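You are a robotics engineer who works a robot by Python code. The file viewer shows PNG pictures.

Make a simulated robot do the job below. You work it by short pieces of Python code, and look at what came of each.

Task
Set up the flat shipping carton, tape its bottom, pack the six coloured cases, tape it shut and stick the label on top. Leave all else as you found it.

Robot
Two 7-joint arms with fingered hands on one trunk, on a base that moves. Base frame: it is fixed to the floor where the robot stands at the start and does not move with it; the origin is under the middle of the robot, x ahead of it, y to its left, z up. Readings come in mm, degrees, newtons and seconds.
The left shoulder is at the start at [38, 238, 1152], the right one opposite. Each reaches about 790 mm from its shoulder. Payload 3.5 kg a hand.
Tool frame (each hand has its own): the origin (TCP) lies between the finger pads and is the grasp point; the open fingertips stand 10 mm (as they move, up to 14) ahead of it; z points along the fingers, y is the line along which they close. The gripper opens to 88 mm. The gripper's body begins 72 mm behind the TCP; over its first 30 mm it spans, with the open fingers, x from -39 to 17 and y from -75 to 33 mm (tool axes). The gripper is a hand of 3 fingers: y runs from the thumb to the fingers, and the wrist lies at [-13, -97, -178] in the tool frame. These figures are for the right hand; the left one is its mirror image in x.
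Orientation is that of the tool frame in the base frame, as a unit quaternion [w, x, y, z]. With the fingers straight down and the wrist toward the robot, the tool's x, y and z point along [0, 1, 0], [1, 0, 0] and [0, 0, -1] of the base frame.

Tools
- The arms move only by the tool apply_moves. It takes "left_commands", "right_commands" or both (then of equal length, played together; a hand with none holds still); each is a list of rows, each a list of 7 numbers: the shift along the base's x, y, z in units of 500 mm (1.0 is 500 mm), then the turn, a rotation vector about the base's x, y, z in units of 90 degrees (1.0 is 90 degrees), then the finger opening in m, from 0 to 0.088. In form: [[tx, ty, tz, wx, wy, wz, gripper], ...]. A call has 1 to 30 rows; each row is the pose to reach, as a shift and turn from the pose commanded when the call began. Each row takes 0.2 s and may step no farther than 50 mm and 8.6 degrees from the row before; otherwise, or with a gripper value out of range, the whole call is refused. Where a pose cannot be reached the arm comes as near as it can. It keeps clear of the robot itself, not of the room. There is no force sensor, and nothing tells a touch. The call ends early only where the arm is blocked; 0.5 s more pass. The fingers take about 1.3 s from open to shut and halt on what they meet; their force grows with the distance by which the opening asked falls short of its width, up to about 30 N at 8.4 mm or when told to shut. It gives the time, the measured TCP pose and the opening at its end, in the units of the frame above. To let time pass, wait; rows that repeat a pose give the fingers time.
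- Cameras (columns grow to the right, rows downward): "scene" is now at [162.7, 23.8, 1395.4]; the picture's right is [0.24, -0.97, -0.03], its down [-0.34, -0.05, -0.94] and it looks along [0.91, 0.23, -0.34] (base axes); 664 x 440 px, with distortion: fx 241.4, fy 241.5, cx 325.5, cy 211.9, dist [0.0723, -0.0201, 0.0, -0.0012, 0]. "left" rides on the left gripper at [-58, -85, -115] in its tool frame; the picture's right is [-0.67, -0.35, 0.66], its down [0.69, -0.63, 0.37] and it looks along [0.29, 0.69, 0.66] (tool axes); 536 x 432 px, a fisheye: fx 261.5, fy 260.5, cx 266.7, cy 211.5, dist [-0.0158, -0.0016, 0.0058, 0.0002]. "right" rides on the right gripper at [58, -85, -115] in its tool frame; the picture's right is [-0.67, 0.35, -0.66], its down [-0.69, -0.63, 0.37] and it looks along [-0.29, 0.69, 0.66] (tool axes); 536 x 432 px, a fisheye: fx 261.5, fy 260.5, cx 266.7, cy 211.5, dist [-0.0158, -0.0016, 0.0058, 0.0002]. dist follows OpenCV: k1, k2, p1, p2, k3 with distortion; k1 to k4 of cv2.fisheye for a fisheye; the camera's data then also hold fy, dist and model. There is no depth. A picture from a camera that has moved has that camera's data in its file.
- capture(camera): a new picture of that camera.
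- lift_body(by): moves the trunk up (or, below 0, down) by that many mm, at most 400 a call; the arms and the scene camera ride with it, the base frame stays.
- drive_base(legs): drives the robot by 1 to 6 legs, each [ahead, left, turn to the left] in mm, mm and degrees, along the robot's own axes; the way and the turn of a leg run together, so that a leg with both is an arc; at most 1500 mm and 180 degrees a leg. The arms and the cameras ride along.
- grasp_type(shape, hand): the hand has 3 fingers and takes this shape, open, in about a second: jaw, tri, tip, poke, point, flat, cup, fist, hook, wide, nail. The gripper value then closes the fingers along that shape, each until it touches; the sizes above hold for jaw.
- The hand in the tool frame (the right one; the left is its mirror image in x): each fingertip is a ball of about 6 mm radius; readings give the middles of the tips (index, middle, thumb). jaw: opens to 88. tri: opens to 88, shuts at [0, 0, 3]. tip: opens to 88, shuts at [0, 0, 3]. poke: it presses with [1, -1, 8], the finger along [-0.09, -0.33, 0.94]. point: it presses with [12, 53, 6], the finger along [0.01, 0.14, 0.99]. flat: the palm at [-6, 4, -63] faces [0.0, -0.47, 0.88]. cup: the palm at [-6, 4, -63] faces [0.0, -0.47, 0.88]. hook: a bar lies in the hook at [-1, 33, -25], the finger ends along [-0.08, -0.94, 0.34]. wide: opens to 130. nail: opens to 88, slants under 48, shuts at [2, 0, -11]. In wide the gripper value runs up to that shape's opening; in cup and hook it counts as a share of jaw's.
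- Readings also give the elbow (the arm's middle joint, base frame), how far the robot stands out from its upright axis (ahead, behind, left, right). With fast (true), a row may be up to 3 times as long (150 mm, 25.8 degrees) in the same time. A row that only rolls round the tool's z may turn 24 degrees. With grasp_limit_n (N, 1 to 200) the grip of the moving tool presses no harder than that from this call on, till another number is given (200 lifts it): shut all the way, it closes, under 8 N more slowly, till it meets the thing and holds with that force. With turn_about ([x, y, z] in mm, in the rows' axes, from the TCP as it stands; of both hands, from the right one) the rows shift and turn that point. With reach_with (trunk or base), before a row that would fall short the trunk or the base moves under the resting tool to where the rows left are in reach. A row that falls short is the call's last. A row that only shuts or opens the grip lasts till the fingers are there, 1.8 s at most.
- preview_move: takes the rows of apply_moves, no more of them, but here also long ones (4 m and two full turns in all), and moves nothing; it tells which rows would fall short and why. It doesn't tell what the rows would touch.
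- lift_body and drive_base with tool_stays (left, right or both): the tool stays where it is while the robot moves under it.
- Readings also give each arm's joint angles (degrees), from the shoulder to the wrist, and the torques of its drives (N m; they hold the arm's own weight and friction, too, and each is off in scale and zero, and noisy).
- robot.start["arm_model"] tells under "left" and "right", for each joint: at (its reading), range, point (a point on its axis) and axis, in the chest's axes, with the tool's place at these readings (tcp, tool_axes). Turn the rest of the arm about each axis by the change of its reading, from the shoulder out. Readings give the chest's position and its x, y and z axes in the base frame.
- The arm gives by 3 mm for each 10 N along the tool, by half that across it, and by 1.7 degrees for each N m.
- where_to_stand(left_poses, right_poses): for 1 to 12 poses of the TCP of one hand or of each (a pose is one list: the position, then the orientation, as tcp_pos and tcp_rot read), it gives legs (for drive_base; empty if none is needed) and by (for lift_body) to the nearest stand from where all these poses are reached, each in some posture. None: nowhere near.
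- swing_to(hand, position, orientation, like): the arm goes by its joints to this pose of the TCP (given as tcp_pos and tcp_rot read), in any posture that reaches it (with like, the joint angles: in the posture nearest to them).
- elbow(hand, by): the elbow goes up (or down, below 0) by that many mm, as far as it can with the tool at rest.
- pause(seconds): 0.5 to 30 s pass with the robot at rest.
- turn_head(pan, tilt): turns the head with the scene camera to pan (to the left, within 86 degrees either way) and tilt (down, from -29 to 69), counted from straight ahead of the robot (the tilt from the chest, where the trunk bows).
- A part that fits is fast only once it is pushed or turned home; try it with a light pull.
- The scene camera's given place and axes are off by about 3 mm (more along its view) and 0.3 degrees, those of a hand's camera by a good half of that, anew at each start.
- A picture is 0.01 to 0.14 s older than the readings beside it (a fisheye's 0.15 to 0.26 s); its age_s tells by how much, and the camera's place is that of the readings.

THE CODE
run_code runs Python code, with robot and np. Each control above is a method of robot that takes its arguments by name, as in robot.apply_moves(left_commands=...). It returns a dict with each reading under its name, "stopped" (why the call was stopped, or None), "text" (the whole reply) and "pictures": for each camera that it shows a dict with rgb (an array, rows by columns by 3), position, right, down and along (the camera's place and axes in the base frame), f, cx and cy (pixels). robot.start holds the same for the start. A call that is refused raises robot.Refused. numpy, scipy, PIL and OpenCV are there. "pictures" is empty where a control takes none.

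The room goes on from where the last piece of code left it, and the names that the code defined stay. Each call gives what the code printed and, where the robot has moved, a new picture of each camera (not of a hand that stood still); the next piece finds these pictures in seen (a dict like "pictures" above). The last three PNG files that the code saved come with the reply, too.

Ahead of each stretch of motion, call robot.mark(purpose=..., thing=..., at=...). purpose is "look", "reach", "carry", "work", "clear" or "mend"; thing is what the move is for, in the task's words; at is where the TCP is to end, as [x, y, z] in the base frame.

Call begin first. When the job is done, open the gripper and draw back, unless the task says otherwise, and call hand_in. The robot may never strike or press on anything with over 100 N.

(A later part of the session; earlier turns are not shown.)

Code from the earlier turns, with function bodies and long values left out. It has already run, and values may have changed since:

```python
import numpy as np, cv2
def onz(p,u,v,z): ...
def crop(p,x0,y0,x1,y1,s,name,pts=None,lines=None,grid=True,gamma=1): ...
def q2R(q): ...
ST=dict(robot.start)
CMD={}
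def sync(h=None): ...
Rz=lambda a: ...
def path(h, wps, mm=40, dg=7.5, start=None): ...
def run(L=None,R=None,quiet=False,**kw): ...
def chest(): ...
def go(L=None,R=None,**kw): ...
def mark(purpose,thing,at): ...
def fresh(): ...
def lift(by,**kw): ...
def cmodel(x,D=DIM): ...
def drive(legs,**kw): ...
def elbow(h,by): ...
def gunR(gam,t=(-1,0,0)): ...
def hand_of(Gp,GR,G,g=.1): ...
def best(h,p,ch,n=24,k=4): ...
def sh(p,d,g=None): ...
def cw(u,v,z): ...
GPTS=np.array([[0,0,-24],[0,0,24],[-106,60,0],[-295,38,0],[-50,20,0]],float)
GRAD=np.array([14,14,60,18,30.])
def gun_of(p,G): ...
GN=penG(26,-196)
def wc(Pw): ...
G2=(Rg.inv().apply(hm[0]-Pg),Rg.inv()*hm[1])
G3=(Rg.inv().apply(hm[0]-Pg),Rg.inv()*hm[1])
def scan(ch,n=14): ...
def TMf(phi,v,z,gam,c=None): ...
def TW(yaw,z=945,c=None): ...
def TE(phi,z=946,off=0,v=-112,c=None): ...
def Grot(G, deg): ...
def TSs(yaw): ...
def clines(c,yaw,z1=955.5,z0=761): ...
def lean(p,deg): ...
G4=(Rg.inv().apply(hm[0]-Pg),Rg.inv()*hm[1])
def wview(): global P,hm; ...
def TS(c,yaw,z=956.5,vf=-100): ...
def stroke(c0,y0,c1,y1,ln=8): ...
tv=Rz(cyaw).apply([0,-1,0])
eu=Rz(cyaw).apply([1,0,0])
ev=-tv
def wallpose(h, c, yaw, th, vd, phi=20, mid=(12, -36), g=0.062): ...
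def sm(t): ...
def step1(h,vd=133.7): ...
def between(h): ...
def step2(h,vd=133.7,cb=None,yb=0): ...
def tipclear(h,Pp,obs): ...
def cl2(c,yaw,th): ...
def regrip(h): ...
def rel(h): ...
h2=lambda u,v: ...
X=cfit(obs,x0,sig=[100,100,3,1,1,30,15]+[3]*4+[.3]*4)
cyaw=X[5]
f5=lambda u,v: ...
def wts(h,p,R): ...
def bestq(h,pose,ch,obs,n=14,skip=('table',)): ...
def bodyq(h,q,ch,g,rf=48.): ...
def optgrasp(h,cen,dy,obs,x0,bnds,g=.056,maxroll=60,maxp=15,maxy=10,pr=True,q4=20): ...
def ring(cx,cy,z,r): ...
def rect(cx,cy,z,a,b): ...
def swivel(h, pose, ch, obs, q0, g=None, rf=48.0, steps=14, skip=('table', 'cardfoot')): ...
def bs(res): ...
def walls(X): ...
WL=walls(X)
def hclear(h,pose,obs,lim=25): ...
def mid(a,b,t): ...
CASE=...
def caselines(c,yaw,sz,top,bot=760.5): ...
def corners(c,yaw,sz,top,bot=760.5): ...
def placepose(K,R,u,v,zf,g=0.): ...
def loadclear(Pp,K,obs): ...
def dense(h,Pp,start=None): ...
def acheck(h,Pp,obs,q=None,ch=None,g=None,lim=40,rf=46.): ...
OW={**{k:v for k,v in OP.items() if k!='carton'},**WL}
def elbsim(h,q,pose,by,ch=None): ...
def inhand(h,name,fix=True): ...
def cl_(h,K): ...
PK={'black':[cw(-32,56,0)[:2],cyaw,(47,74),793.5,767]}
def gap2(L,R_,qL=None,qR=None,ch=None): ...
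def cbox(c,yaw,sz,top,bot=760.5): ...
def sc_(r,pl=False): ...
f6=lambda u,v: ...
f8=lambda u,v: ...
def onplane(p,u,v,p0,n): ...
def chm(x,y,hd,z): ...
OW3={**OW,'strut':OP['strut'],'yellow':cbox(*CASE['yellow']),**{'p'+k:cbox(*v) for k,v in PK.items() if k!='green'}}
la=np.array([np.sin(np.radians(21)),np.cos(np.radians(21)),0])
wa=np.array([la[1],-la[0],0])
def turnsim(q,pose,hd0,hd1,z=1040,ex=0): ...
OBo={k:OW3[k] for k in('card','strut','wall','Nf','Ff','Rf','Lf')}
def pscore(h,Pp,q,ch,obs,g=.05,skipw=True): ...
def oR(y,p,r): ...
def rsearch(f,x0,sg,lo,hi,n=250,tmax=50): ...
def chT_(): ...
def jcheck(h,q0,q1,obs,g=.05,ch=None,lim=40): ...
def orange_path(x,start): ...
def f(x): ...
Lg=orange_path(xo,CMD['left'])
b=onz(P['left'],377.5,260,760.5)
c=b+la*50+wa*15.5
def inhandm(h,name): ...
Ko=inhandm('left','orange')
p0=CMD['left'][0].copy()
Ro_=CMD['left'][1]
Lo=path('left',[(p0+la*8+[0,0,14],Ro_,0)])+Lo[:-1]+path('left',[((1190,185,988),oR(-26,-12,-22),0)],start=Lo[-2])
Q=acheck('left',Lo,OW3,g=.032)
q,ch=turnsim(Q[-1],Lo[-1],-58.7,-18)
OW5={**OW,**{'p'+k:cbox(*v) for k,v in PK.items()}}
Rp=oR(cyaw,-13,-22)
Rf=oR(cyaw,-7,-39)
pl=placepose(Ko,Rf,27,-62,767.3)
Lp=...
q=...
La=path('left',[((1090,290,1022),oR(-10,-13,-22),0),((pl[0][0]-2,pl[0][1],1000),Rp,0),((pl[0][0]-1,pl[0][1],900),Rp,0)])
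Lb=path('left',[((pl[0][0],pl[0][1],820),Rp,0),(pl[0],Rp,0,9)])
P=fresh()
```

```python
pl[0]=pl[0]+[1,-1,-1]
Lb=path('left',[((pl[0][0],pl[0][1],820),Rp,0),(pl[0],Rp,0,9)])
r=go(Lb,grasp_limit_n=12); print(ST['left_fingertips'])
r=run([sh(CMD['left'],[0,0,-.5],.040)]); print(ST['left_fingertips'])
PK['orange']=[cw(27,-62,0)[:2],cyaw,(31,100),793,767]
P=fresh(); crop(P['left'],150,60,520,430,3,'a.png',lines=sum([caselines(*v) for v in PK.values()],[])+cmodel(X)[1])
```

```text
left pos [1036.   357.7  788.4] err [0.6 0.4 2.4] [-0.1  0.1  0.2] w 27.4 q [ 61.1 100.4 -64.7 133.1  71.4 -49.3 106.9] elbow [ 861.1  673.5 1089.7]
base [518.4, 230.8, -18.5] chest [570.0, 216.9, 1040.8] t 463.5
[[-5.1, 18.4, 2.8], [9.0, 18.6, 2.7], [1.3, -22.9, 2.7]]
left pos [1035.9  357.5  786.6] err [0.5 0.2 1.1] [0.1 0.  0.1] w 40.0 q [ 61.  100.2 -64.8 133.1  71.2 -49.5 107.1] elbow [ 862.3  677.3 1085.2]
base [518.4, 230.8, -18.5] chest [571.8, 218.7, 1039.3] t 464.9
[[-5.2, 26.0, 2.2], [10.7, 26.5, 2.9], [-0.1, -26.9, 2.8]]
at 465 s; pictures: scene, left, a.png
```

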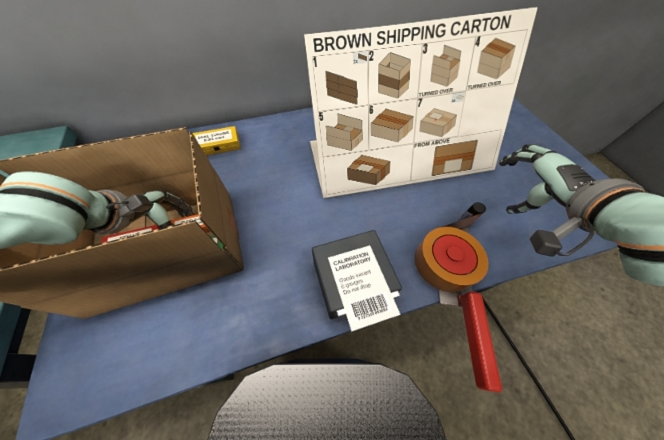

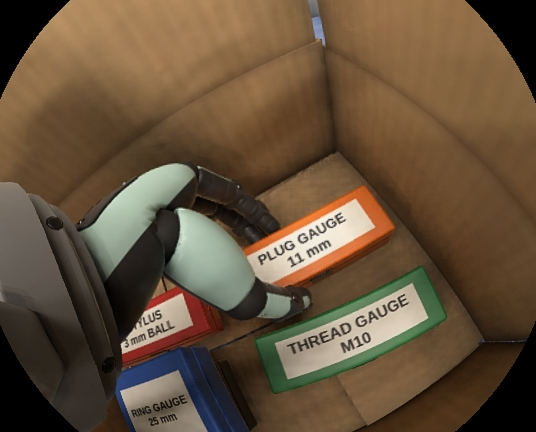

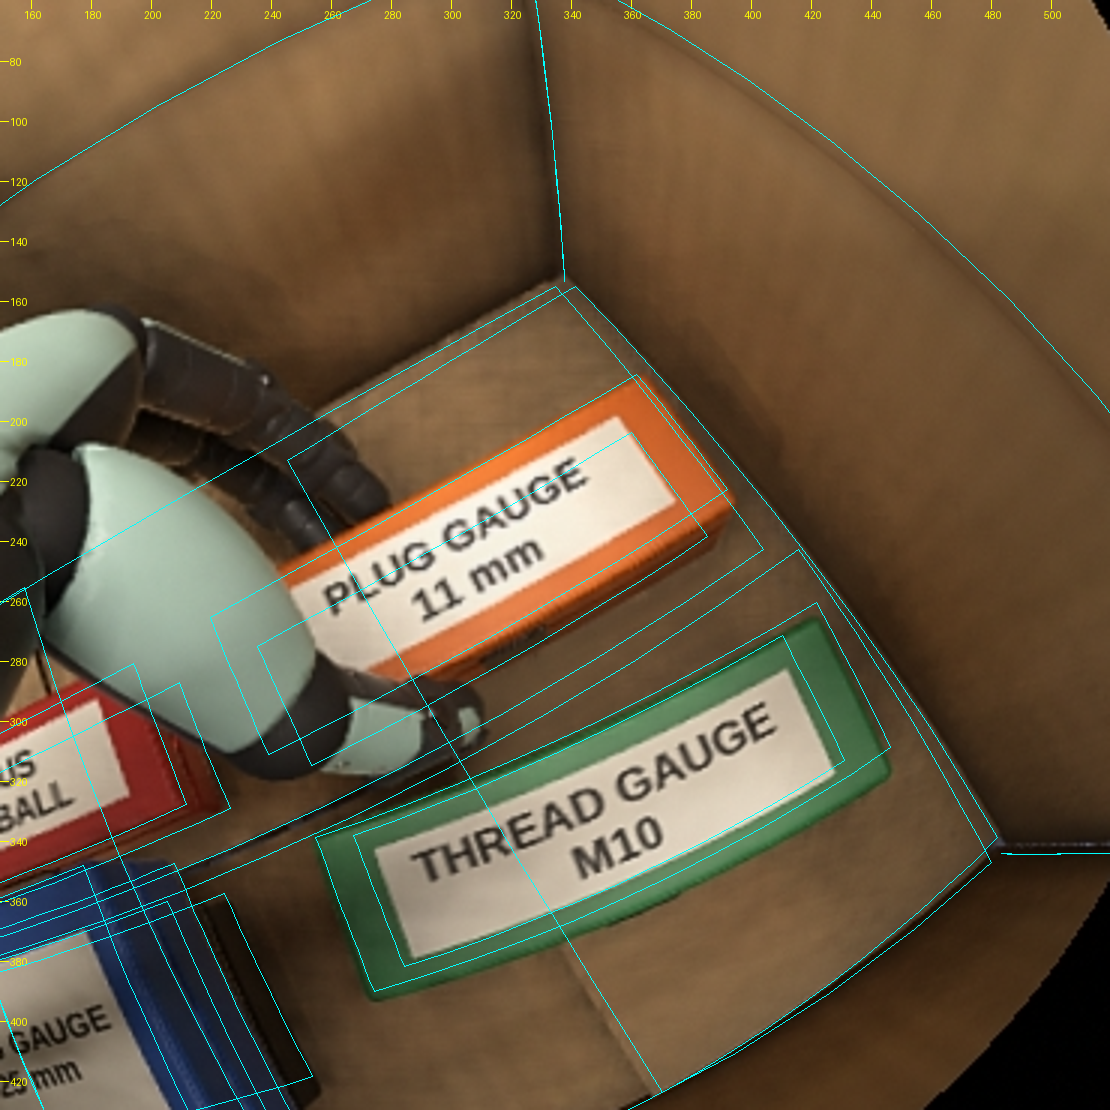

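```python
PK['green']=[cw(-29,-62,0)[:2],cyaw-6.5,(31,100),793,767]; PK['orange'][0]=cw(25.5,-62,0)[:2]
OW5={**OW,**{'p'+k:cbox(*v) for k,v in PK.items()}}
for pt,rl in((-10,-8),(-10,5),(-5,-8),(-5,8),(0,0)):
    r=swivel('left',[np.array([1276,282,782.]),oR(-1,pt,rl),.076],chest(),OBo,[100,50,-120,60,90,-45,90],steps=5,rf=46.); print(pt,rl,[(a[0],a[1],a[3],int(a[5][2])) for a in r or[]])
```

```text
-10 -8 [(33, 'Ff', 3, 1128), (32, 'Ff', 6, 1125), (31, 'Ff', 12, 1118), (28, 'Ff', 20, 1108), (25, 'Ff', 28, 1097), (20, 'Ff', 36, 1084), (15, 'Ff', 45, 1070), (9, 'Ff', 54, 1054), (2, 'Ff', 63, 1038), (-6, 'Ff', 64, 1021), (-14, 'Ff', 64, 1003)]
-10 5 [(35, 'Ff', 3, 1124), (35, 'Ff', 3, 1124), (34, 'Ff', 8, 1119), (32, 'Ff', 16, 1111), (29, 'Ff', 24, 1100), (25, 'Ff', 32, 1088), (20, 'Ff', 41, 1074), (14, 'Ff', 50, 1059), (7, 'Ff', 59, 1043), (0, 'Ff', 60, 1026), (-9, 'Ff', 60, 1008)]
-5 -8 [(24, 'Ff', 3, 1135), (24, 'Ff', 3, 1135), (23, 'Ff', 8, 1129), (21, 'Ff', 15, 1119), (17, 'Ff', 24, 1107), (14, 'Ff', 32, 1093), (10, 'Ff', 41, 1078), (4, 'Ff', 50, 1061), (-2, 'Ff', 60, 1044), (-9, 'Ff', 69, 1026), (-17, 'Ff', 70, 1007)]
-5 8 [(25, 'Ff', 3, 1131), (26, 'Ff', 3, 1131), (25, 'Ff', 4, 1130), (24, 'Ff', 12, 1121), (21, 'Ff', 20, 1109), (18, 'Ff', 29, 1096), (14, 'Ff', 38, 1081), (9, 'Ff', 47, 1065), (3, 'Ff', 56, 1048), (-5, 'Ff', 65, 1030), (-13, 'Ff', 65, 1011)]
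0 0 [(14, 'Ff', 3, 1140), (14, 'Ff', 3, 1140), (14, 'Ff', 3, 1140), (13, 'Ff', 9, 1132), (11, 'Ff', 18, 1120), (9, 'Ff', 26, 1105), (5, 'Ff', 35, 1089), (0, 'Ff', 45, 1072), (-4, 'Ff', 54, 1054), (-11, 'Ff', 63, 1035), (-19, 'Ff', 69, 1016)]
at 465 s; pictures: none, as the robot has not moved
```

```python
p0=CMD['left'][0].copy(); Rp=CMD['left'][1]
Ry_=oR(-1,-10,-8); gy=np.array([1276.5,282,783.])
Lo=path('left',[(p0+[0,0,3],Rp,.042),(p0+[0,0,45],Rp,.042),(p0+[-2,0,195],Rp,.042),((1110,335,1005),oR(-1,-12,-16),.06)])
Lo2=path('left',[((1230,295,960),oR(-1,-10,-10),.076),((1276,282,850),Ry_,.078)],start=Lo[-1])
Lo3=path('left',[(gy,Ry_,.078,20)],start=Lo2[-1])
Q=acheck('left',Lo,OW5); Q2=acheck('left',Lo2,OW5,q=Q[-1]); Q3=acheck('left',Lo3,OW5,q=Q2[-1])
for by in(50,80):
    q=elbsim('left',Q[-1],Lo[-1],by); Q2=acheck('left',Lo2+Lo3,OW5,q=q)
print((gy+Ry_.apply([[-5,45,3],[9.5,45,3],[0,-45,2],[9.5,33,4],[0,-37,3]])).round(1))
```

```text
left n 10 err 0.0 margin 9 qend [ 90.  91. -50. 111. 121. -96.  98.] elb [ 906.  633. 1112.] {'table': (9, 'mid', 0), 'Nf': (4, 'fore', 0), 'Fw': (4, 'index', 2), 'Ff': (4, 'index', 3), 'Lf': (10, 'fore', 0), 'pred': (38, 'mid', 0), 'pblue': (31, 'thumb', 0), 'pgreen': (7, 'thumb', 0), 'porange': (1, 'thumb', 0)}
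left n 7 err 0.0 margin 39 qend [ 85.  57. -56.  68.  92. -84.  74.] elb [ 992.  504. 1018.] {'Nf': (14, 'upper', 6), 'Ff': (26, 'fore', 6), 'Lf': (17, 'upper', 6)}
left n 4 err 0.001 margin 63 qend [ 79.  54. -57.  65.  85. -76.  72.] elb [988. 501. 986.] {'table': (4, 'mid', 3), 'Nf': (-9, 'upper', 3), 'Ff': (-22, 'fore', 3), 'Lf': (-7, 'upper', 3)}
left n 11 err 0.001 margin 38 qend [ 99.  58. -96.  66. 101. -55.  70.] elb [ 996.  489. 1060.] {'table': (4, 'mid', 10), 'Ff': (13, 'fore', 10)}
left n 11 err 0.001 margin 25 qend [ 110.   55. -119.   65.  114.  -43.   66.] elb [ 997.  465. 1096.] {'table': (4, 'mid', 10), 'Ff': (25, 'fore', 10)}
[[1320.3  275.9  772.9]
 [1320.2  290.2  771. ]
 [1231.8  282.5  788.9]
 [1308.2  290.3  772.1]
 [1239.5  282.2  786.5]]
at 465 s; pictures: none, as the robot has not moved
```

```python
gy=np.array([1276.5,281,780.])
mark('reach','yellow case',gy)
r=go(Lo)
elbow('left',72)
Lo2=path('left',[((1230,295,960),oR(-1,-10,-10),.076),((1276,281,850),Ry_,.078),((1276.5,281,828),Ry_,.078,12)])
Lo3=path('left',[(gy,Ry_,.078,18)],start=Lo2[-1])
acheck('left',Lo2+Lo3,OW5)
r=go(Lo2); acheck('left',Lo3,OW5)
P=fresh(); crop(P['left'],180,120,480,420,4,'a.png',lines=caselines(*CASE['yellow']))
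```

```text
left pos [1109.8  335.5 1004.6] err [-0.2  0.5 -0.4] [ 0.  -0.2 -0.1] w 60.2 q [ 92.3  92.8 -52.6 112.1 120.7 -94.3  97.8] elbow [ 902.1  636.5 1122. ]
base [518.4, 230.8, -18.5] chest [571.9, 216.7, 1041.6] t 467.9
left pos [1110.1  335.4 1005.3] err [0.1 0.4 0.3] [ 0.  -0.2 -0.1] w 60.2 q [ 142.3   94.9 -112.9  112.5  120.3  -75.5   89. ] elbow [ 874.3  628.  1182.8]
base [518.4, 230.8, -18.5] chest [571.7, 216.8, 1041.4] t 469.5
left n 13 err 0.001 margin 31 qend [ 107.   56. -113.   65.  110.  -45.   67.] elb [ 998.  470. 1087.] {'table': (1, 'mid', 12), 'Ff': (20, 'fore', 12)}
left pos [1278.3  281.6  827.5] err [ 1.8  0.6 -0.5] [ 0.  -0.1  0.1] w 79.2 q [ 112.    59.8 -111.9   68.6  112.4  -51.6   68. ] elbow [ 989.5  482.4 1112.6]
base [518.4, 230.8, -18.5] chest [572.3, 215.8, 1040.5] t 472.0
left n 3 err 0.001 margin 35 qend [ 107.   57. -112.   66.  109.  -46.   67.] elb [ 998.  471. 1086.] {'table': (1, 'mid', 2), 'Ff': (20, 'fore', 2)}
at 472 s; pictures: scene, left, a.png
```

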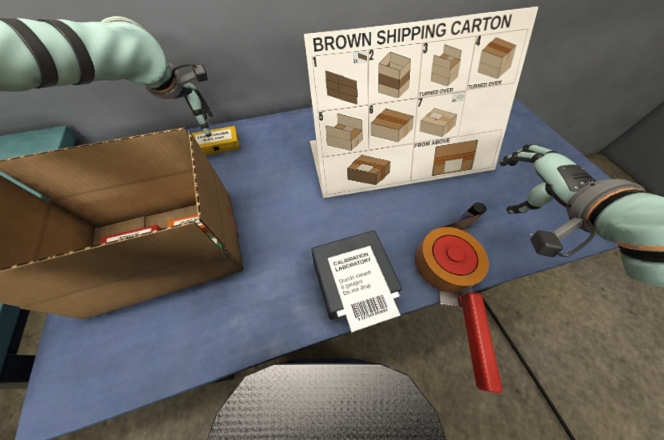

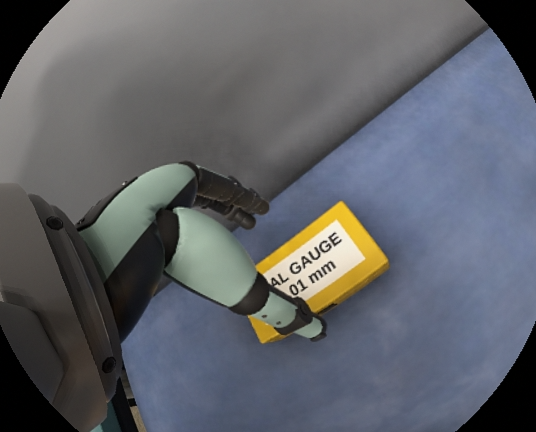

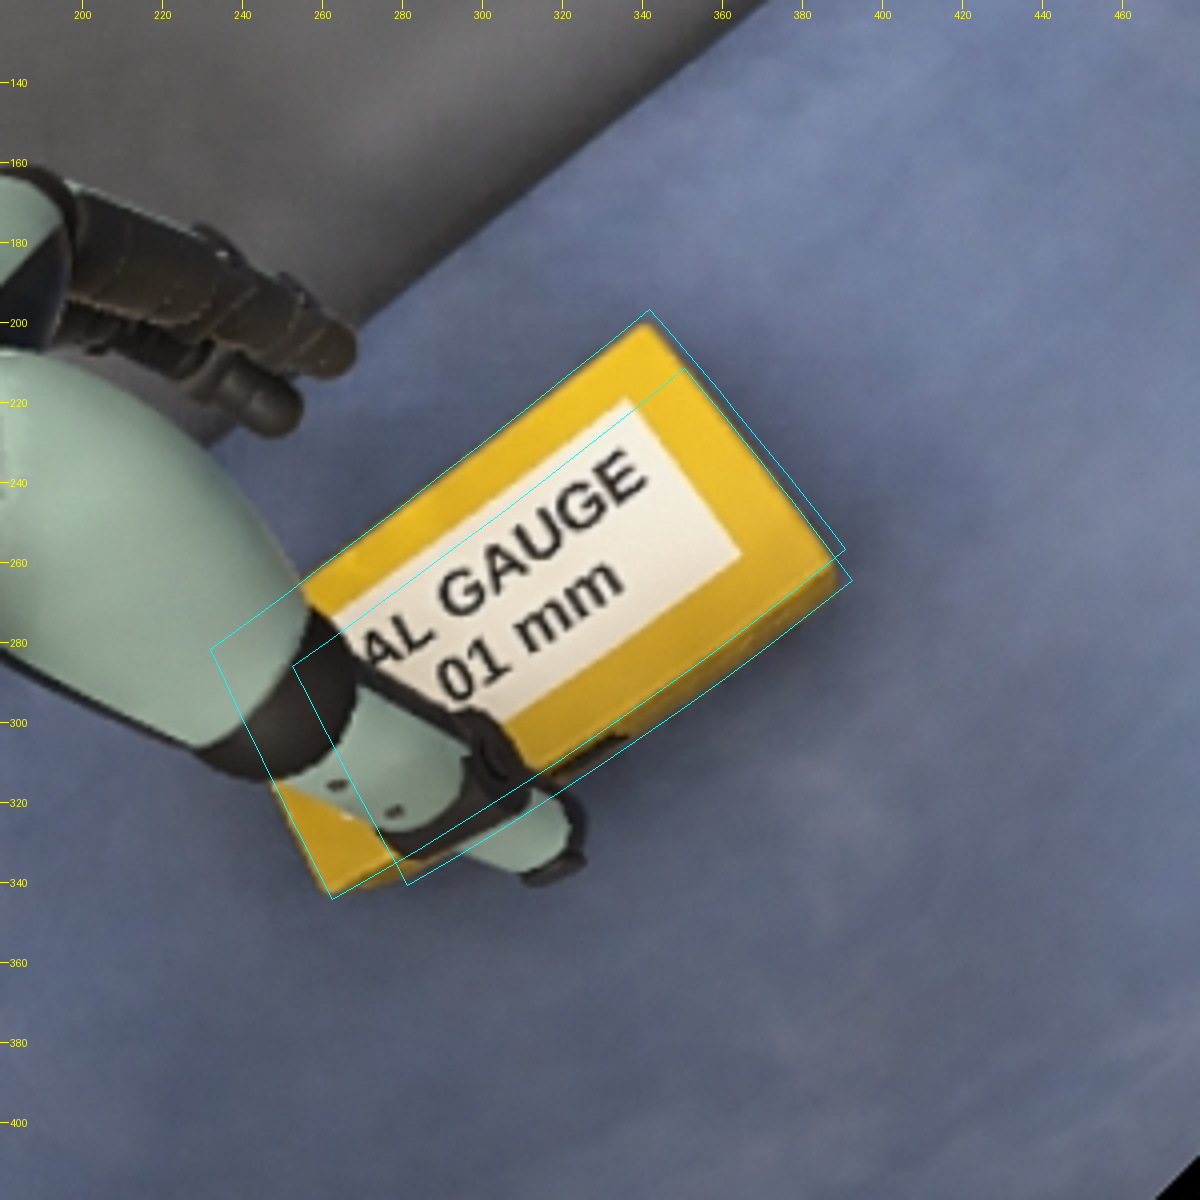

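```python
gy=np.array([1275.5,281.5,781.5])
r=go(path('left',[(gy,Ry_,.078,18)]))
r=run([sh(CMD['left'],0,0.0)],grasp_limit_n=18); print(ST['left_fingertips'])
CASE['yellow']=[(1273.5,282.5),-1,(56,107),791]
Ky=inhand('left','yellow'); print(Ky.mean(0))
for pt,rl in((-15,-10),(-16,-12),(-13,-11)):
    Rp=oR(cyaw,pt,rl); pl=placepose(Ky,Rp,-1,-58,793); print(wc(pl[0]))
    La=path('left',[((1274,283,840),Ry_,0),((1225,300,965),oR(-1,-11,-9),0),((1130,330,1010),oR(-1,-13,-10),0),((pl[0][0]+8,pl[0][1],1005),Rp,0),((pl[0][0]+2,pl[0][1],960),Rp,0)])
    Lb=path('left',[((pl[0][0]+1,pl[0][1],850),Rp,0),(pl[0],Rp,0,14)],start=La[-1])
    acheck('left',La+Lb,OW5,g=.064,lim=25); print(loadclear(La+Lb,Ky,{**WL,'pblue':OW5['pblue']}))
```

```text
left pos [1276.3  282.4  779.5] err [ 0.8  0.9 -2. ] [ 0.  -0.1  0.1] w 79.2 q [ 107.8   57.2 -114.    67.2  109.   -45.3   68.5] elbow [ 995.6  475.1 1093.6]
base [518.4, 230.8, -18.5] chest [572.1, 215.9, 1041.0] t 473.1
left pos [1276.4  281.9  779.9] err [ 0.9  0.4 -1.6] [ 0.  -0.1  0.1] w 55.3 q [ 107.8   57.1 -113.9   67.1  108.9  -45.2   68.5] elbow [ 994.6  476.9 1093.4]
base [518.4, 230.8, -18.5] chest [572.6, 216.6, 1040.2] t 474.6
[[-5.2, 32.4, 2.5], [9.0, 32.7, 4.0], [-0.8, -33.5, 3.5]]
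[ 1.8 -0.   5.7]
[  0.5 -58.8 818.1]
left n 20 err 0.002 margin 5 qend [ 127.   94. -128.  138.   78.  -60.  116.] elb [ 893.  629. 1153.] {'Nf': (11, 'wrist', 19), 'Ff': (25, 'index', 14), 'Rf': (16, 'cam', 19), 'porange': (4, 'mid', 19)}
{'Ff': 30, 'Rw': 15, 'Rf': 15, 'pblue': 19}
[  0.7 -58.6 820.3]
left n 20 err 0.002 margin 6 qend [ 128.   95. -128.  138.   79.  -57.  114.] elb [ 887.  634. 1151.] {'Nf': (14, 'wrist', 19), 'Ff': (25, 'index', 14), 'Rf': (21, 'cam', 19), 'porange': (6, 'mid', 19)}
{'Ff': 29, 'Rw': 15, 'Rf': 15, 'pblue': 18}
[  0.4 -58.7 818.1]
left n 20 err 0.002 margin 4 qend [ 127.   95. -129.  140.   73.  -59.  119.] elb [ 889.  633. 1151.] {'Nf': (5, 'wrist', 19), 'Rf': (18, 'cam', 19), 'porange': (5, 'mid', 19)}
{'Ff': 30, 'Rw': 15, 'Rf': 15, 'pblue': 18}
at 475 s; pictures: scene, left
```

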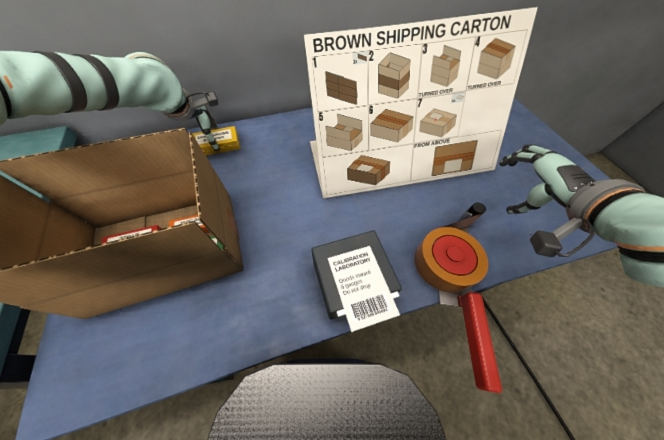

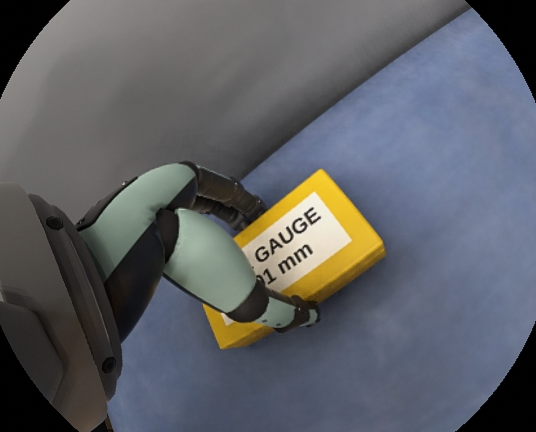

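```python
Rp=oR(cyaw,-15,-9); pl=placepose(Ky,Rp,-1,-58,791); print(wc(pl[0]))
La=path('left',[((1274,283,840),Ry_,0),((1225,300,965),oR(-1,-11,-9),0),((1130,330,1010),oR(-1,-13,-9),0),((pl[0][0]+8,pl[0][1],1005),Rp,0),((pl[0][0]+2,pl[0][1],960),Rp,0)])
Lb=path('left',[((pl[0][0]+1,pl[0][1],850),Rp,0),(pl[0],Rp,0,12)],start=La[-1])
mark('carry','yellow case',pl[0])
r=go(La); acheck('left',Lb,OW5,g=.064,lim=25); print(ST['left_fingertips'])
P=fresh(); crop(P['left'],150,60,520,430,3,'a.png',lines=cl_('left',Ky)+sum([caselines(*v) for v in PK.values()],[]))
```

```text
[  0.5 -58.9 815.2]
left pos [1007.   345.2  958.5] err [-1.1  1.3 -1.5] [ 0.3 -0.3  0. ] w 54.4 q [ 147.   101.9 -115.9  135.4  117.1  -85.1  105.9] elbow [ 851.   654.4 1170.9]
base [518.5, 230.8, -18.5] chest [571.2, 217.3, 1041.1] t 477.9
left n 6 err 0.002 margin 6 qend [ 124.   93. -125.  138.   78.  -61.  116.] elb [ 896.  627. 1150.] {'Nf': (10, 'wrist', 5), 'Rf': (13, 'cam', 5), 'pgreen': (24, 'thumb', 5), 'porange': (2, 'mid', 5)}
[[-5.7, 30.3, 2.7], [9.9, 32.4, 3.7], [-0.8, -33.5, 3.5]]
at 478 s; pictures: scene, left, a.png
```

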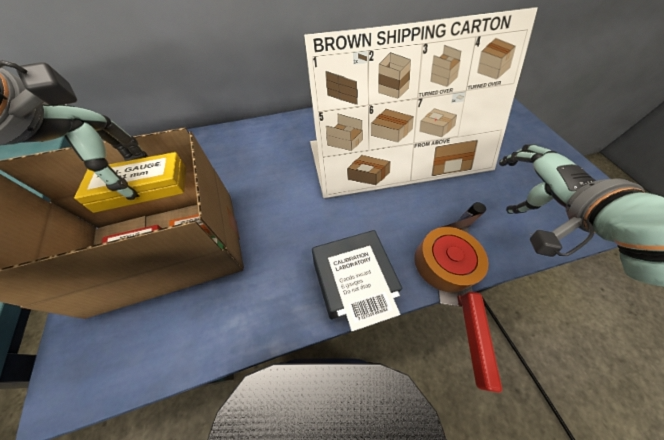

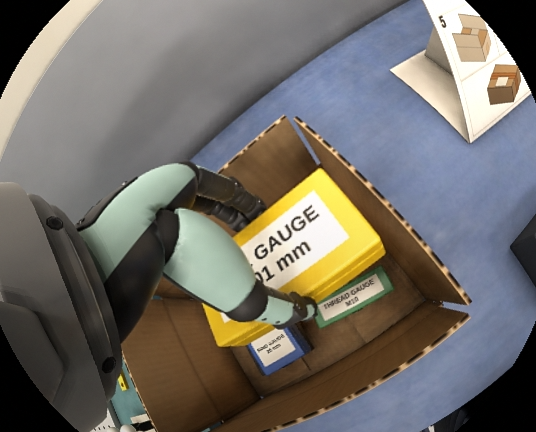

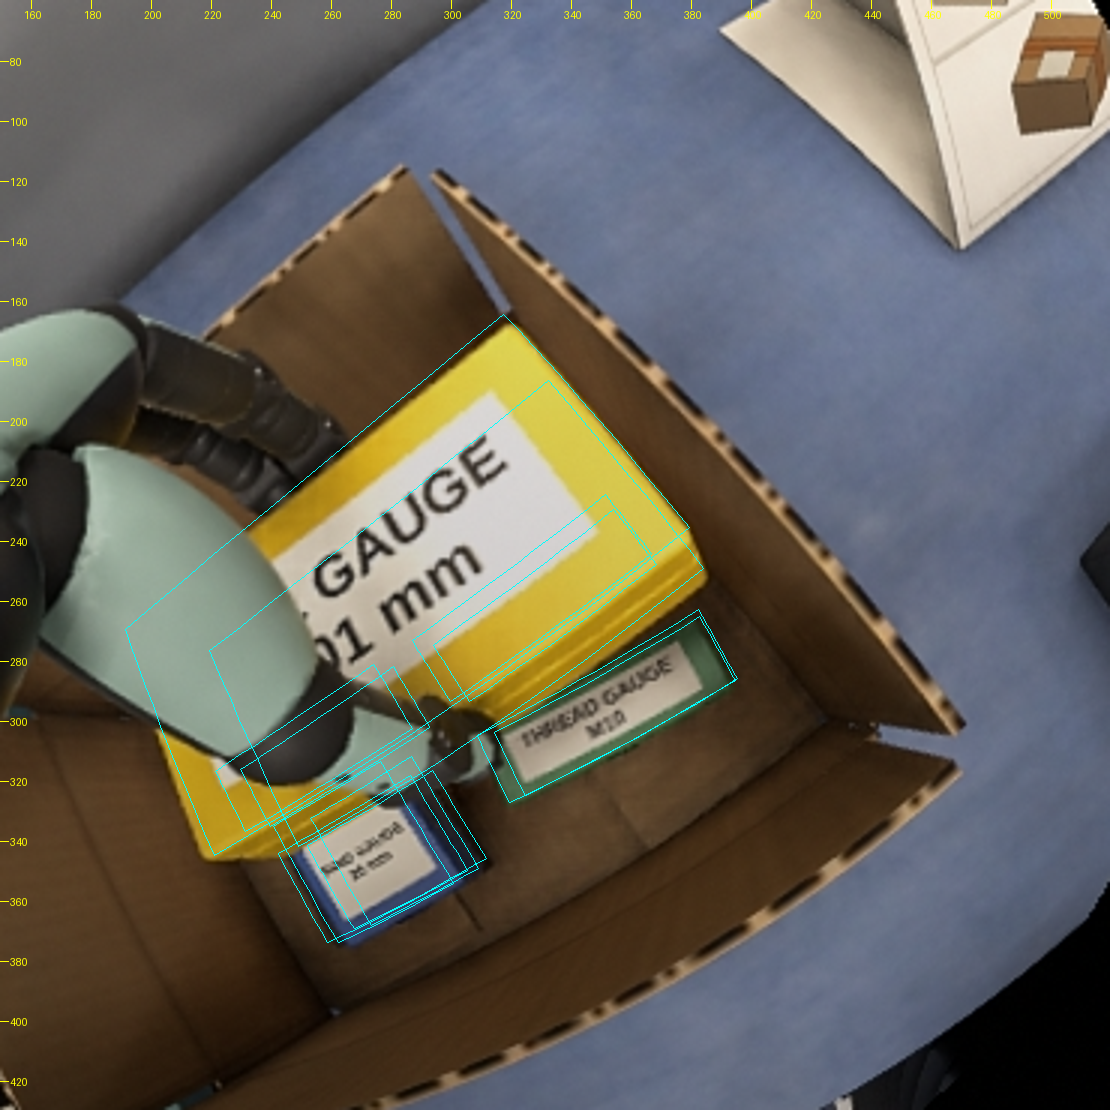

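```python
pl[0]=pl[0]+[0,-1,1]
r=go(path('left',[((pl[0][0]+1,pl[0][1],850),Rp,0),(pl[0],Rp,0,12)])); print(ST['left_fingertips'])
r=run([sh(CMD['left'],[0,0,-.5],.068)]); print(ST['left_fingertips'])
PK['yellow']=[cw(-1,-58,0)[:2],cyaw,(56,107),823.5,793]
```

```text
left pos [1005.8  344.9  818.1] err [-0.3  2.   1.9] [ 0.3 -0.4  0. ] w 54.0 q [ 122.4   94.2 -121.6  139.3   78.9  -63.7  117. ] elbow [ 890.7  634.8 1145.1]
base [518.4, 230.8, -18.5] chest [571.0, 217.0, 1041.1] t 479.5
[[-5.7, 30.3, 2.7], [9.9, 32.4, 3.7], [-0.8, -33.5, 3.5]]
left pos [1006.   344.6  814.9] err [-0.1  1.7 -0.8] [ 0.3 -0.3  0. ] w 68.5 q [ 122.1   94.2 -121.7  139.2   78.6  -63.5  116.9] elbow [ 892.8  633.4 1145.5]
base [518.4, 230.8, -18.5] chest [571.2, 217.0, 1041.1] t 480.9
[[-5.0, 39.2, 3.2], [9.8, 41.2, 3.1], [-0.8, -40.9, 1.7]]
at 481 s; pictures: scene, left
```

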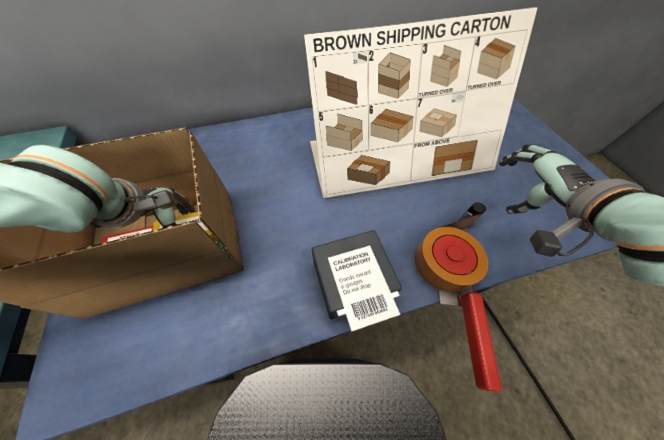

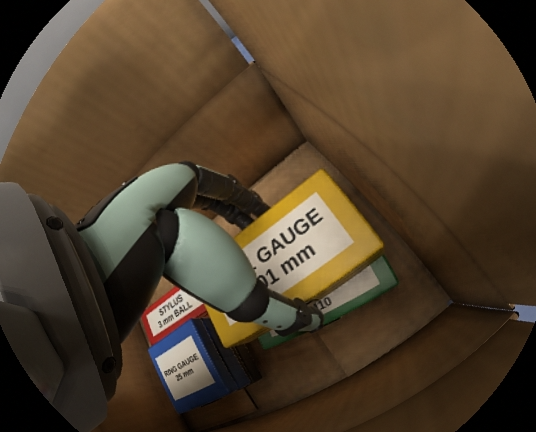

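```python
import linecache,re
cells={int(k[4:]):''.join(v[2]) for k,v in linecache.cache.items() if re.fullmatch(r'code\d+',k)}
for k in sorted(cells):
    s=cells[k]
    if re.search(r'\b(go|run|swing|drive|lift|elbow)\(|grasp_type',s) and k<256:
        m=re.findall(r"mark\('(\w+)','([^']*)'",s); print(k,len(s),m,re.findall(r"shape='(\w+)'",s),'DRV' if 'drive(' in s else '','LIFT' if 'lift(' in s else '')
```

```text
6 3621 [] []  
17 706 [] []  
20 1135 [] []  
21 326 [('reach', 'flat shipping carton')] []  
23 593 [('work', 'flat shipping carton')] []  
27 377 [] []  
30 597 [('work', 'flat shipping carton')] []  
34 476 [('reach', 'short flap of the carton')] []  
36 752 [('work', 'flat shipping carton')] []  
38 920 [('work', 'flat shipping carton')] []  
40 572 [('reach', 'lower flap of the carton')] []  
41 413 [('work', 'flat shipping carton')] []  
42 311 [('work', 'flat shipping carton')] []  
43 234 [('clear', 'flat shipping carton')] []  
44 234 [('clear', 'flat shipping carton')] []  
47 393 [('reach', 'short flap of the carton')] []  
48 348 [('work', 'short flap of the carton')] []  
50 309 [('reach', 'short flap of the carton')] []  
51 398 [('reach', 'short flap of the carton')] []  
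53 273 [('carry', 'flat shipping carton')] []  
54 220 [] []  LIFT
59 712 [('carry', 'flat shipping carton')] [] DRV 
60 430 [] []  
61 382 [] []  
63 572 [('clear', 'flat shipping carton')] []  
66 241 [('work', 'short bottom flaps')] []  
67 378 [] []  
68 491 [] []  
69 473 [('clear', 'short bottom flaps')] []  
70 440 [('clear', 'short bottom flaps')] []  
72 757 [('work', 'long bottom flaps')] []  
73 621 [('mend', 'long bottom flaps')] []  
74 328 [('reach', 'tape gun')] [] DRV 
78 292 [('look', 'tape gun')] []  
82 750 [('reach', 'tape gun')] ['hook']  
91 339 [('reach', 'tape gun')] ['wide']  LIFT
94 296 [('reach', 'tape gun')] []  
95 281 [] []  
96 305 [('carry', 'tape gun')] []  
98 424 [('mend', 'tape gun')] ['jaw']  
99 539 [('reach', 'tape gun'), ('carry', 'tape gun')] []  
100 223 [] []  
101 357 [('carry', 'tape gun')] []  
102 156 [] [] DRV 
104 585 [('reach', 'tape gun')] ['cup']  
105 980 [('look', 'tape gun')] []  
106 680 [] ['hook']  
112 929 [('reach', 'tape gun')] []  LIFT
113 665 [] []  
114 501 [('carry', 'tape gun')] []  
117 546 [] []  
118 529 [('mend', 'tape gun')] []  
121 364 [('clear', 'tape gun')] []  
123 443 [('reach', 'carton')] ['jaw'] DRV 
125 1034 [('reach', 'carton flaps')] ['wide', 'cup']  
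127 312 [] []  
128 357 [('work', 'near long flap')] []  
130 1160 [('mend', 'near long flap'), ('work', 'near long flap')] []  
131 332 [] []  
133 837 [('work', 'near long flap')] []  
135 805 [('work', 'far long flap')] []  
136 376 [] []  
144 482 [('reach', 'tape gun')] []  
147 408 [] []  
149 501 [] []  
151 557 [('mend', 'tape gun')] []  
152 395 [('carry', 'tape gun')] []  
164 283 [('carry', 'tape gun')] []  
165 371 [] []  
170 396 [('carry', 'tape gun')] []  
173 749 [('work', 'tape gun on the carton bottom')] []  
174 131 [] []  
177 224 [] []  
181 306 [('work', 'carton flaps')] []  
182 211 [('work', 'tape on the carton bottom')] []  
183 436 [] []  
189 725 [('mend', 'tape leg missing on one end wall')] ['wide']  
190 341 [('reach', 'carton')] []  
191 248 [('mend', 'carton')] []  
194 551 [('mend', 'carton')] []  
198 715 [] []  
200 349 [] []  
201 351 [] []  
203 273 [] []  
206 782 [('reach', 'carton flaps')] ['cup']  
207 571 [] ['cup']  
208 515 [('mend', 'tape leg on the end wall')] []  
210 261 [('mend', 'tape leg on the end wall')] [] DRV 
212 401 [] []  
215 340 [] []  
216 104 [] []  
217 106 [] []  
218 639 [('mend', 'carton')] []  
219 404 [] ['wide'] DRV 
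221 298 [('mend', 'carton')] []  
223 339 [] []  
226 517 [('reach', 'carton flaps')] []  
227 693 [] ['cup']  
228 133 [('mend', 'tape leg on the end wall')] []  
229 158 [] []  
230 524 [('carry', 'tape gun')] []  
236 320 [] []  
237 543 [] []  
239 439 [('clear', 'tape gun')] []  
241 450 [('look', 'orange case')] []  
246 620 [] ['cup']  
247 604 [('reach', 'carton')] []  
248 493 [('carry', 'carton')] []  
249 313 [] []  
250 912 [] []  
251 227 [('carry', 'carton')] []  
252 603 [('clear', 'carton')] []
at 481 s; pictures: none, as the robot has not moved
```

```python
print(tv,eu,ev); print(G2[0],G3[0],G4[0],GN[0]); print(cells[144][:900]); print(cells[147]); print(cells[161][:1500])
def TPc(c,yaw,v,z,gam,u=0,G=None): 
    R=Rz(yaw); return hand_of(np.array([c[0],c[1],0.])+R.apply([u,v,z]),gunR(gam,R.apply([0,-1,0])),G or G3,0.)
p=TPc((1000,280),0,139,812,-32); a,b=gun_of(p,G3); print('tcp',p[0].round(),'wrist',(p[0]+p[1].apply([-13,-97,-178])).round(),'cam',(p[0]+p[1].apply([58,-85,-115])).round(),'roll',(a+b.apply([-105.7,60.5,0])).round(),'butt',(a+b.apply([-295,38,0])).round())
Xg=a+b.apply(GPTS); print((Xg-GRAD[:,None]).min(0).round(),(Xg+GRAD[:,None]).max(0).round())
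```

```text
[ 0.3 -1.   0. ] [1.  0.3 0. ] [-0.3  1.  -0. ]
[-200.4   44.4   -1. ] [-200.4   43.8   -2.1] [-201.3   45.9   -3.4] [-196.    38.2    0. ]

pre=sh(pg,GR1.apply([-4,-46,0]))
PR=path('right',[sh(a,[-4,-8,70]),sh(Wp[3],[0,-10,0])+[48],sh(Wp[2],[0,-35,0])+[48],sh(Wp[1],[-10,-60,0])+[48],pre+[30]])
PL=path('left',[LB],mm=4); PL=PL+[LB]*(len(PR)-len(PL))
mark('reach','tape gun',pg[0])
go(PL,PR); print(tips('left'),tips('right'))
PP=fresh(); gl=gunlines(GP1,GR1)
crop(PP['scene'],255,160,400,305,7,'s.png',gamma=.6); crop(PP['right'],0,0,536,432,2,'r.png',lines=gl,gamma=.7); crop(PP['left'],0,0,536,432,2,'l.png',gamma=.7)


r=upd(robot.turn_head(pan=-45,tilt=58))
near=sh(pg,GR1.apply([-1,-7,2.5]))
run(R=path('right',[near],mm=14)); print(tips('right'))
PP=fresh()
q=proj(PP['scene'],np.array([[670,-90,792.]]))[0]; print(q)
x0,y0=int(q[0])-75,int(q[1])-75
crop(PP['scene'],x0,y0,x0+150,min(y0+150,440),7,'s.png',lines=gl,pts=tips('right'),gamma=.8); crop(PP['right'],130,30,450,360,3,'r.png',lines=gl,gamma=.7,pts=tips('right'))

tcp [998. 562. 959.] wrist [ 924.  542. 1147.] cam [ 914.  610. 1079.] roll [1000.  526.  870.] butt [1000.  608. 1042.]
[940. 405. 798.] [1060.  626. 1060.]
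at 481 s; pictures: none, as the robot has not moved
```

```python
ch=chm(516,335,0,1210); c=(1000,280)
for nm,yaw,a in(('Lwall',0,(139,812,-32)),('Ledge',0,(128,875,-5)),('top mid',0,(0,875,30)),('top end',0,(-120,875,45)),('Rwall',180,(139,812,-32)),('Rwall hi',180,(139,855,-31)),('Redge',180,(128,875,-5)),('Rtop',180,(100,875,15))):
    print(nm); best('right',TPc(c,yaw,*a),ch,n=30,k=4)
```

```text
Lwall
     [ 104.  -14.  -93.   40. -125.   75. -132.] m 9 elb [ 809.  288. 1213.]
     [105. -14. -96.  40. 100. -73.  90.] m 9 elb [ 807.  290. 1218.]
     [  95.  -14.  -75.   40. -149.   85. -139.] m 9 elb [ 810.  282. 1182.]
     [ 115.  -16. -116.   40.  122.  -62.   86.] m 7 elb [ 793.  307. 1245.]
Ledge
     [  66.    7.  -38.   93.   67. -105.   96.] m 30 elb [ 837.  136. 1082.]
     [ 137.   17. -128.   94. -109.   15.  -61.] m 19 elb [ 800.  185. 1414.]
     [  84.   23.  -63.   94. -151.   81. -121.] m 13 elb [ 872.   87. 1186.]
     [ 147.    7. -142.   93.  127.    4.   81.] m 5 elb [ 760.  239. 1428.]
top mid
     [ 28.  18.   7. 113.  94. -93.  59.] m 31 elb [706.  12. 957.]
     [ 66.  77. -73. 114. 128.  -8.  22.] m 30 elb [ 733. -158. 1217.]
     [ 79.  78. -90. 115.  25.   6. 122.] m 29 elb [ 742. -150. 1252.]
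     [ 106.   74. -124.  114.  -93.  -23.  -98.] m 23 elb [ 763. -116. 1319.]
top end
     [ 46.  85. -65.  92.   4.  51. 117.] m 52 elb [ 672. -188. 1199.]
     [  71.   86. -100.   92.   20.   57.  101.] m 47 elb [ 697. -177. 1242.]
     [  66.   87.  -94.   92. -132.  -56.  -47.] m 32 elb [ 692. -179. 1236.]
     [ 16.  48.   4.  90. 141. -71.  22.] m 23 elb [ 642. -128. 1020.]
Rwall
     [  88.   58.  -99.   69. -106.  121.  -31.] m 43 elb [ 821.  -72. 1246.]
     [  78.   58.  -80.   69. -126.  135.  -36.] m 29 elb [ 814.  -82. 1209.]
     [  74.   57.  -72.   69.  154. -141. -111.] m 10 elb [ 811.  -84. 1194.]
     [  66.   54.  -57.   69. -161.  160.  -55.] m 3 elb [ 807.  -83. 1162.]
Rwall hi
     [ 102.   57. -117.   71.  -92.  117.  -31.] m 30 elb [ 822.  -55. 1301.]
     [  84.   60.  -82.   71. -126.  140.  -39.] m 24 elb [ 813.  -84. 1238.]
     [ 110.   -0.  133.   71.  -93. -113.  163.] m 9 elb [ 857.  193. 1268.]
     [ 113.   51. -139.   71.  -71.  104.  -33.] m 8 elb [ 830.  -18. 1335.]
Redge
     [ 112.   39. -117.   71. -109.  139.  -20.] m 25 elb [ 852.   44. 1330.]
     [ 120.   34. -134.   70.  -88.  126.  -18.] m 13 elb [ 846.   78. 1357.]
     [119. -19. 132.  70.  -3. 121. -72.] m 4 elb [ 807.  286. 1272.]
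Rtop
     [ 118.    6. -143.   48. -105.  158.  -36.] m 4 elb [ 846.  206. 1303.]
at 481 s; pictures: none, as the robot has not moved
```

```python
mark('clear','yellow case',CMD['left'][0]+[0,0,182])
r=lift(182); CMD['left'][2]=.068
P=fresh(); crop(P['left'],120,60,520,430,3,'a.png',grid=False)
```

```text
left pos [1006.1  343.3  997.6] err [0. 0. 0.] [0. 0. 0.] w 68.5 q [ 79.9  82.2 -88.1 123.5  84.8 -69.2 108.1] elbow [ 861.4  639.1 1287.5]
right pos [ 865.9 -210.5 1066.4] err [0. 0. 0.] [0. 0. 0.] w 67.1 q [-52.9 131.7  33.9 127.6  19.4 -49.9 135. ] elbow [ 506.5 -260.4 1374.6]
base [518.4, 230.8, -18.5] chest [508.4, 237.9, 1232.6] t 483.7
at 484 s; pictures: scene, right, left, a.png
```

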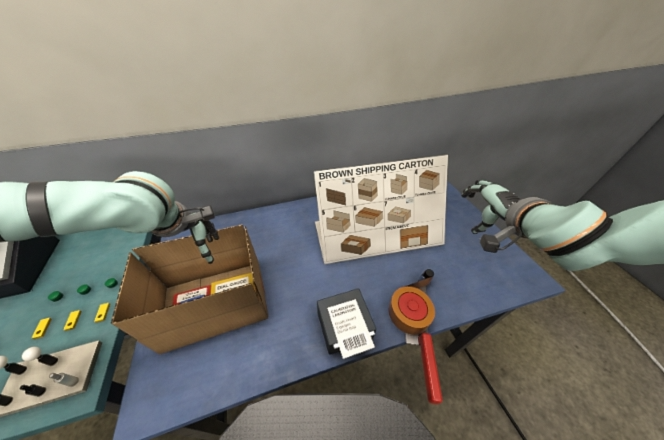

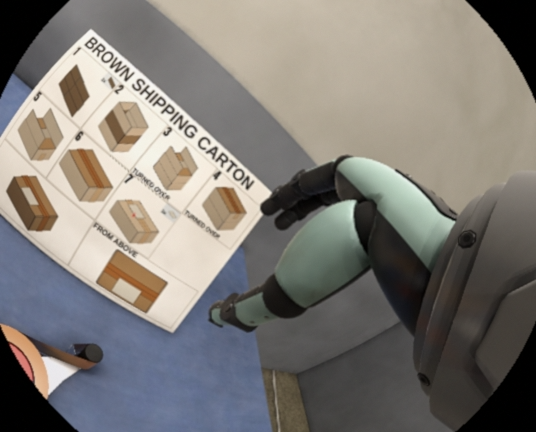

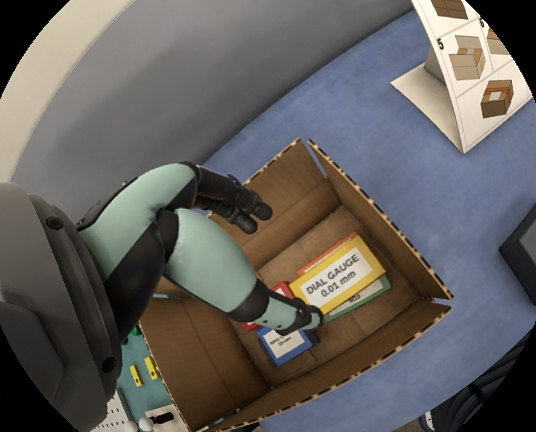

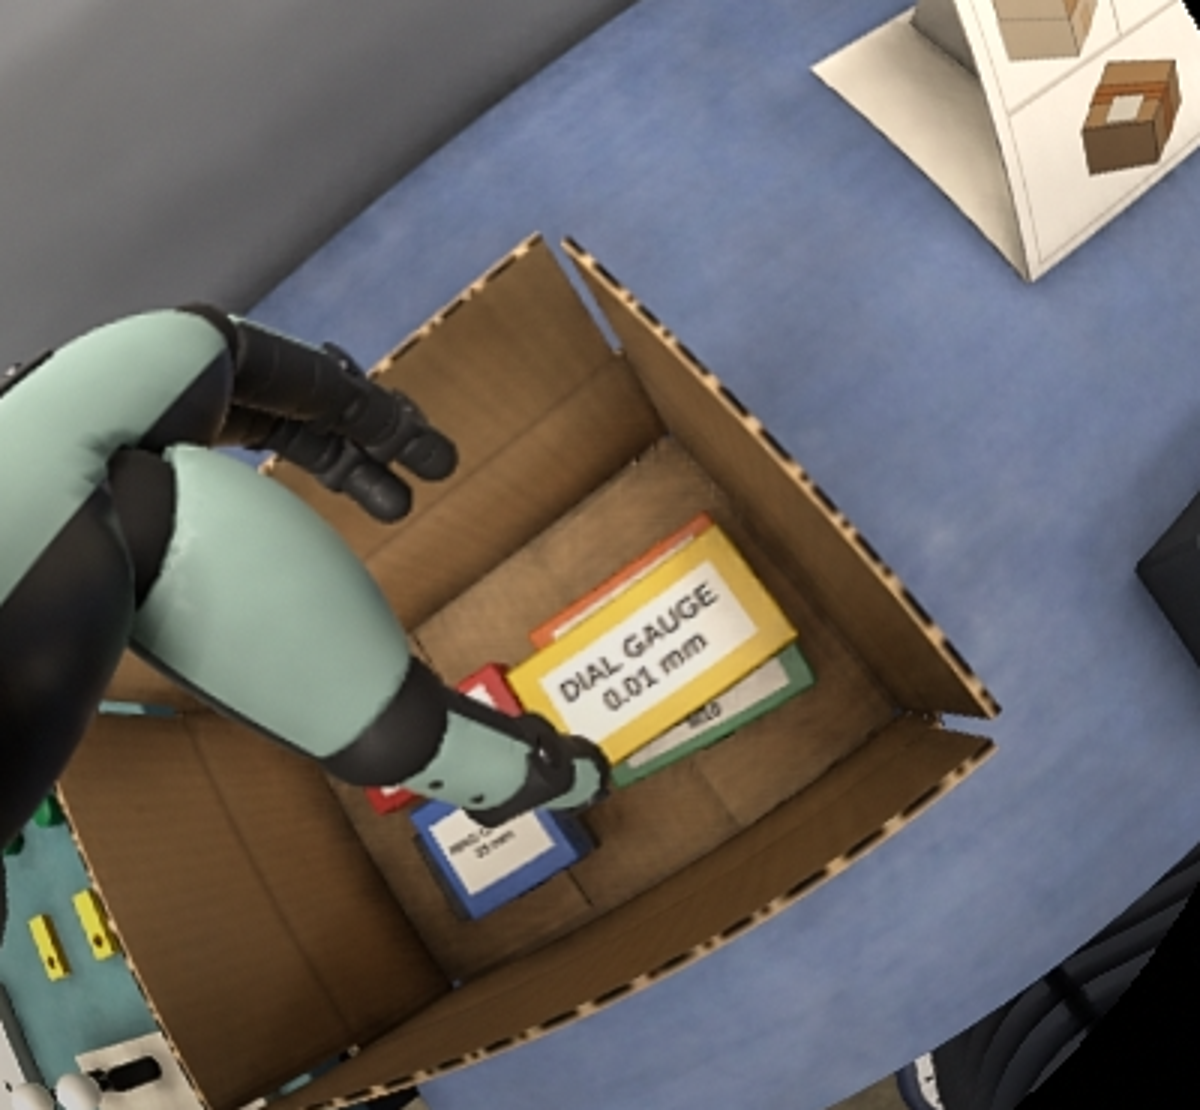

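```python
mark('reach','carton',(1005,545,835))
gl,gr=CMD['left'][2],CMD['right'][2]
r=drive([[0,0,18.5],[-2,118,0]]); CMD['left'][2]=gl; CMD['right'][2]=gr
P=fresh(); crop(P['scene'],200,180,400,380,5,'a.png',lines=cmodel(X)[1])
Rw=Rz(cyaw+1.2)*oR(0,-15,-42)
TL=np.array([[-5,49,2.],[9,50,3],[0,-50,1]]); print(Rw.apply(TL).round(1))
```

```text
left pos [944.1 615.6 997.8] err [0. 0. 0.] [0. 0. 0.] w 68.5 q [ 79.9  82.4 -88.1 123.5  84.8 -69.  108. ] elbow [ 716.7  848.2 1293. ]
right pos [ 986.7   43.3 1067.6] err [0. 0. 0.] [0. 0. 0.] w 67.1 q [-52.7 131.6  33.9 127.6  19.4 -49.9 135. ] elbow [ 661.4 -119.7 1374.5]
base [512.6, 351.2, -0.4] chest [505.2, 358.1, 1234.2] t 486.5
took 2.8
[[ 47.8  -5.  -10.9]
 [ 46.2   4.7 -20.9]
 [-48.5  -0.7  12.2]]
at 486 s; pictures: scene, right, left, a.png
```

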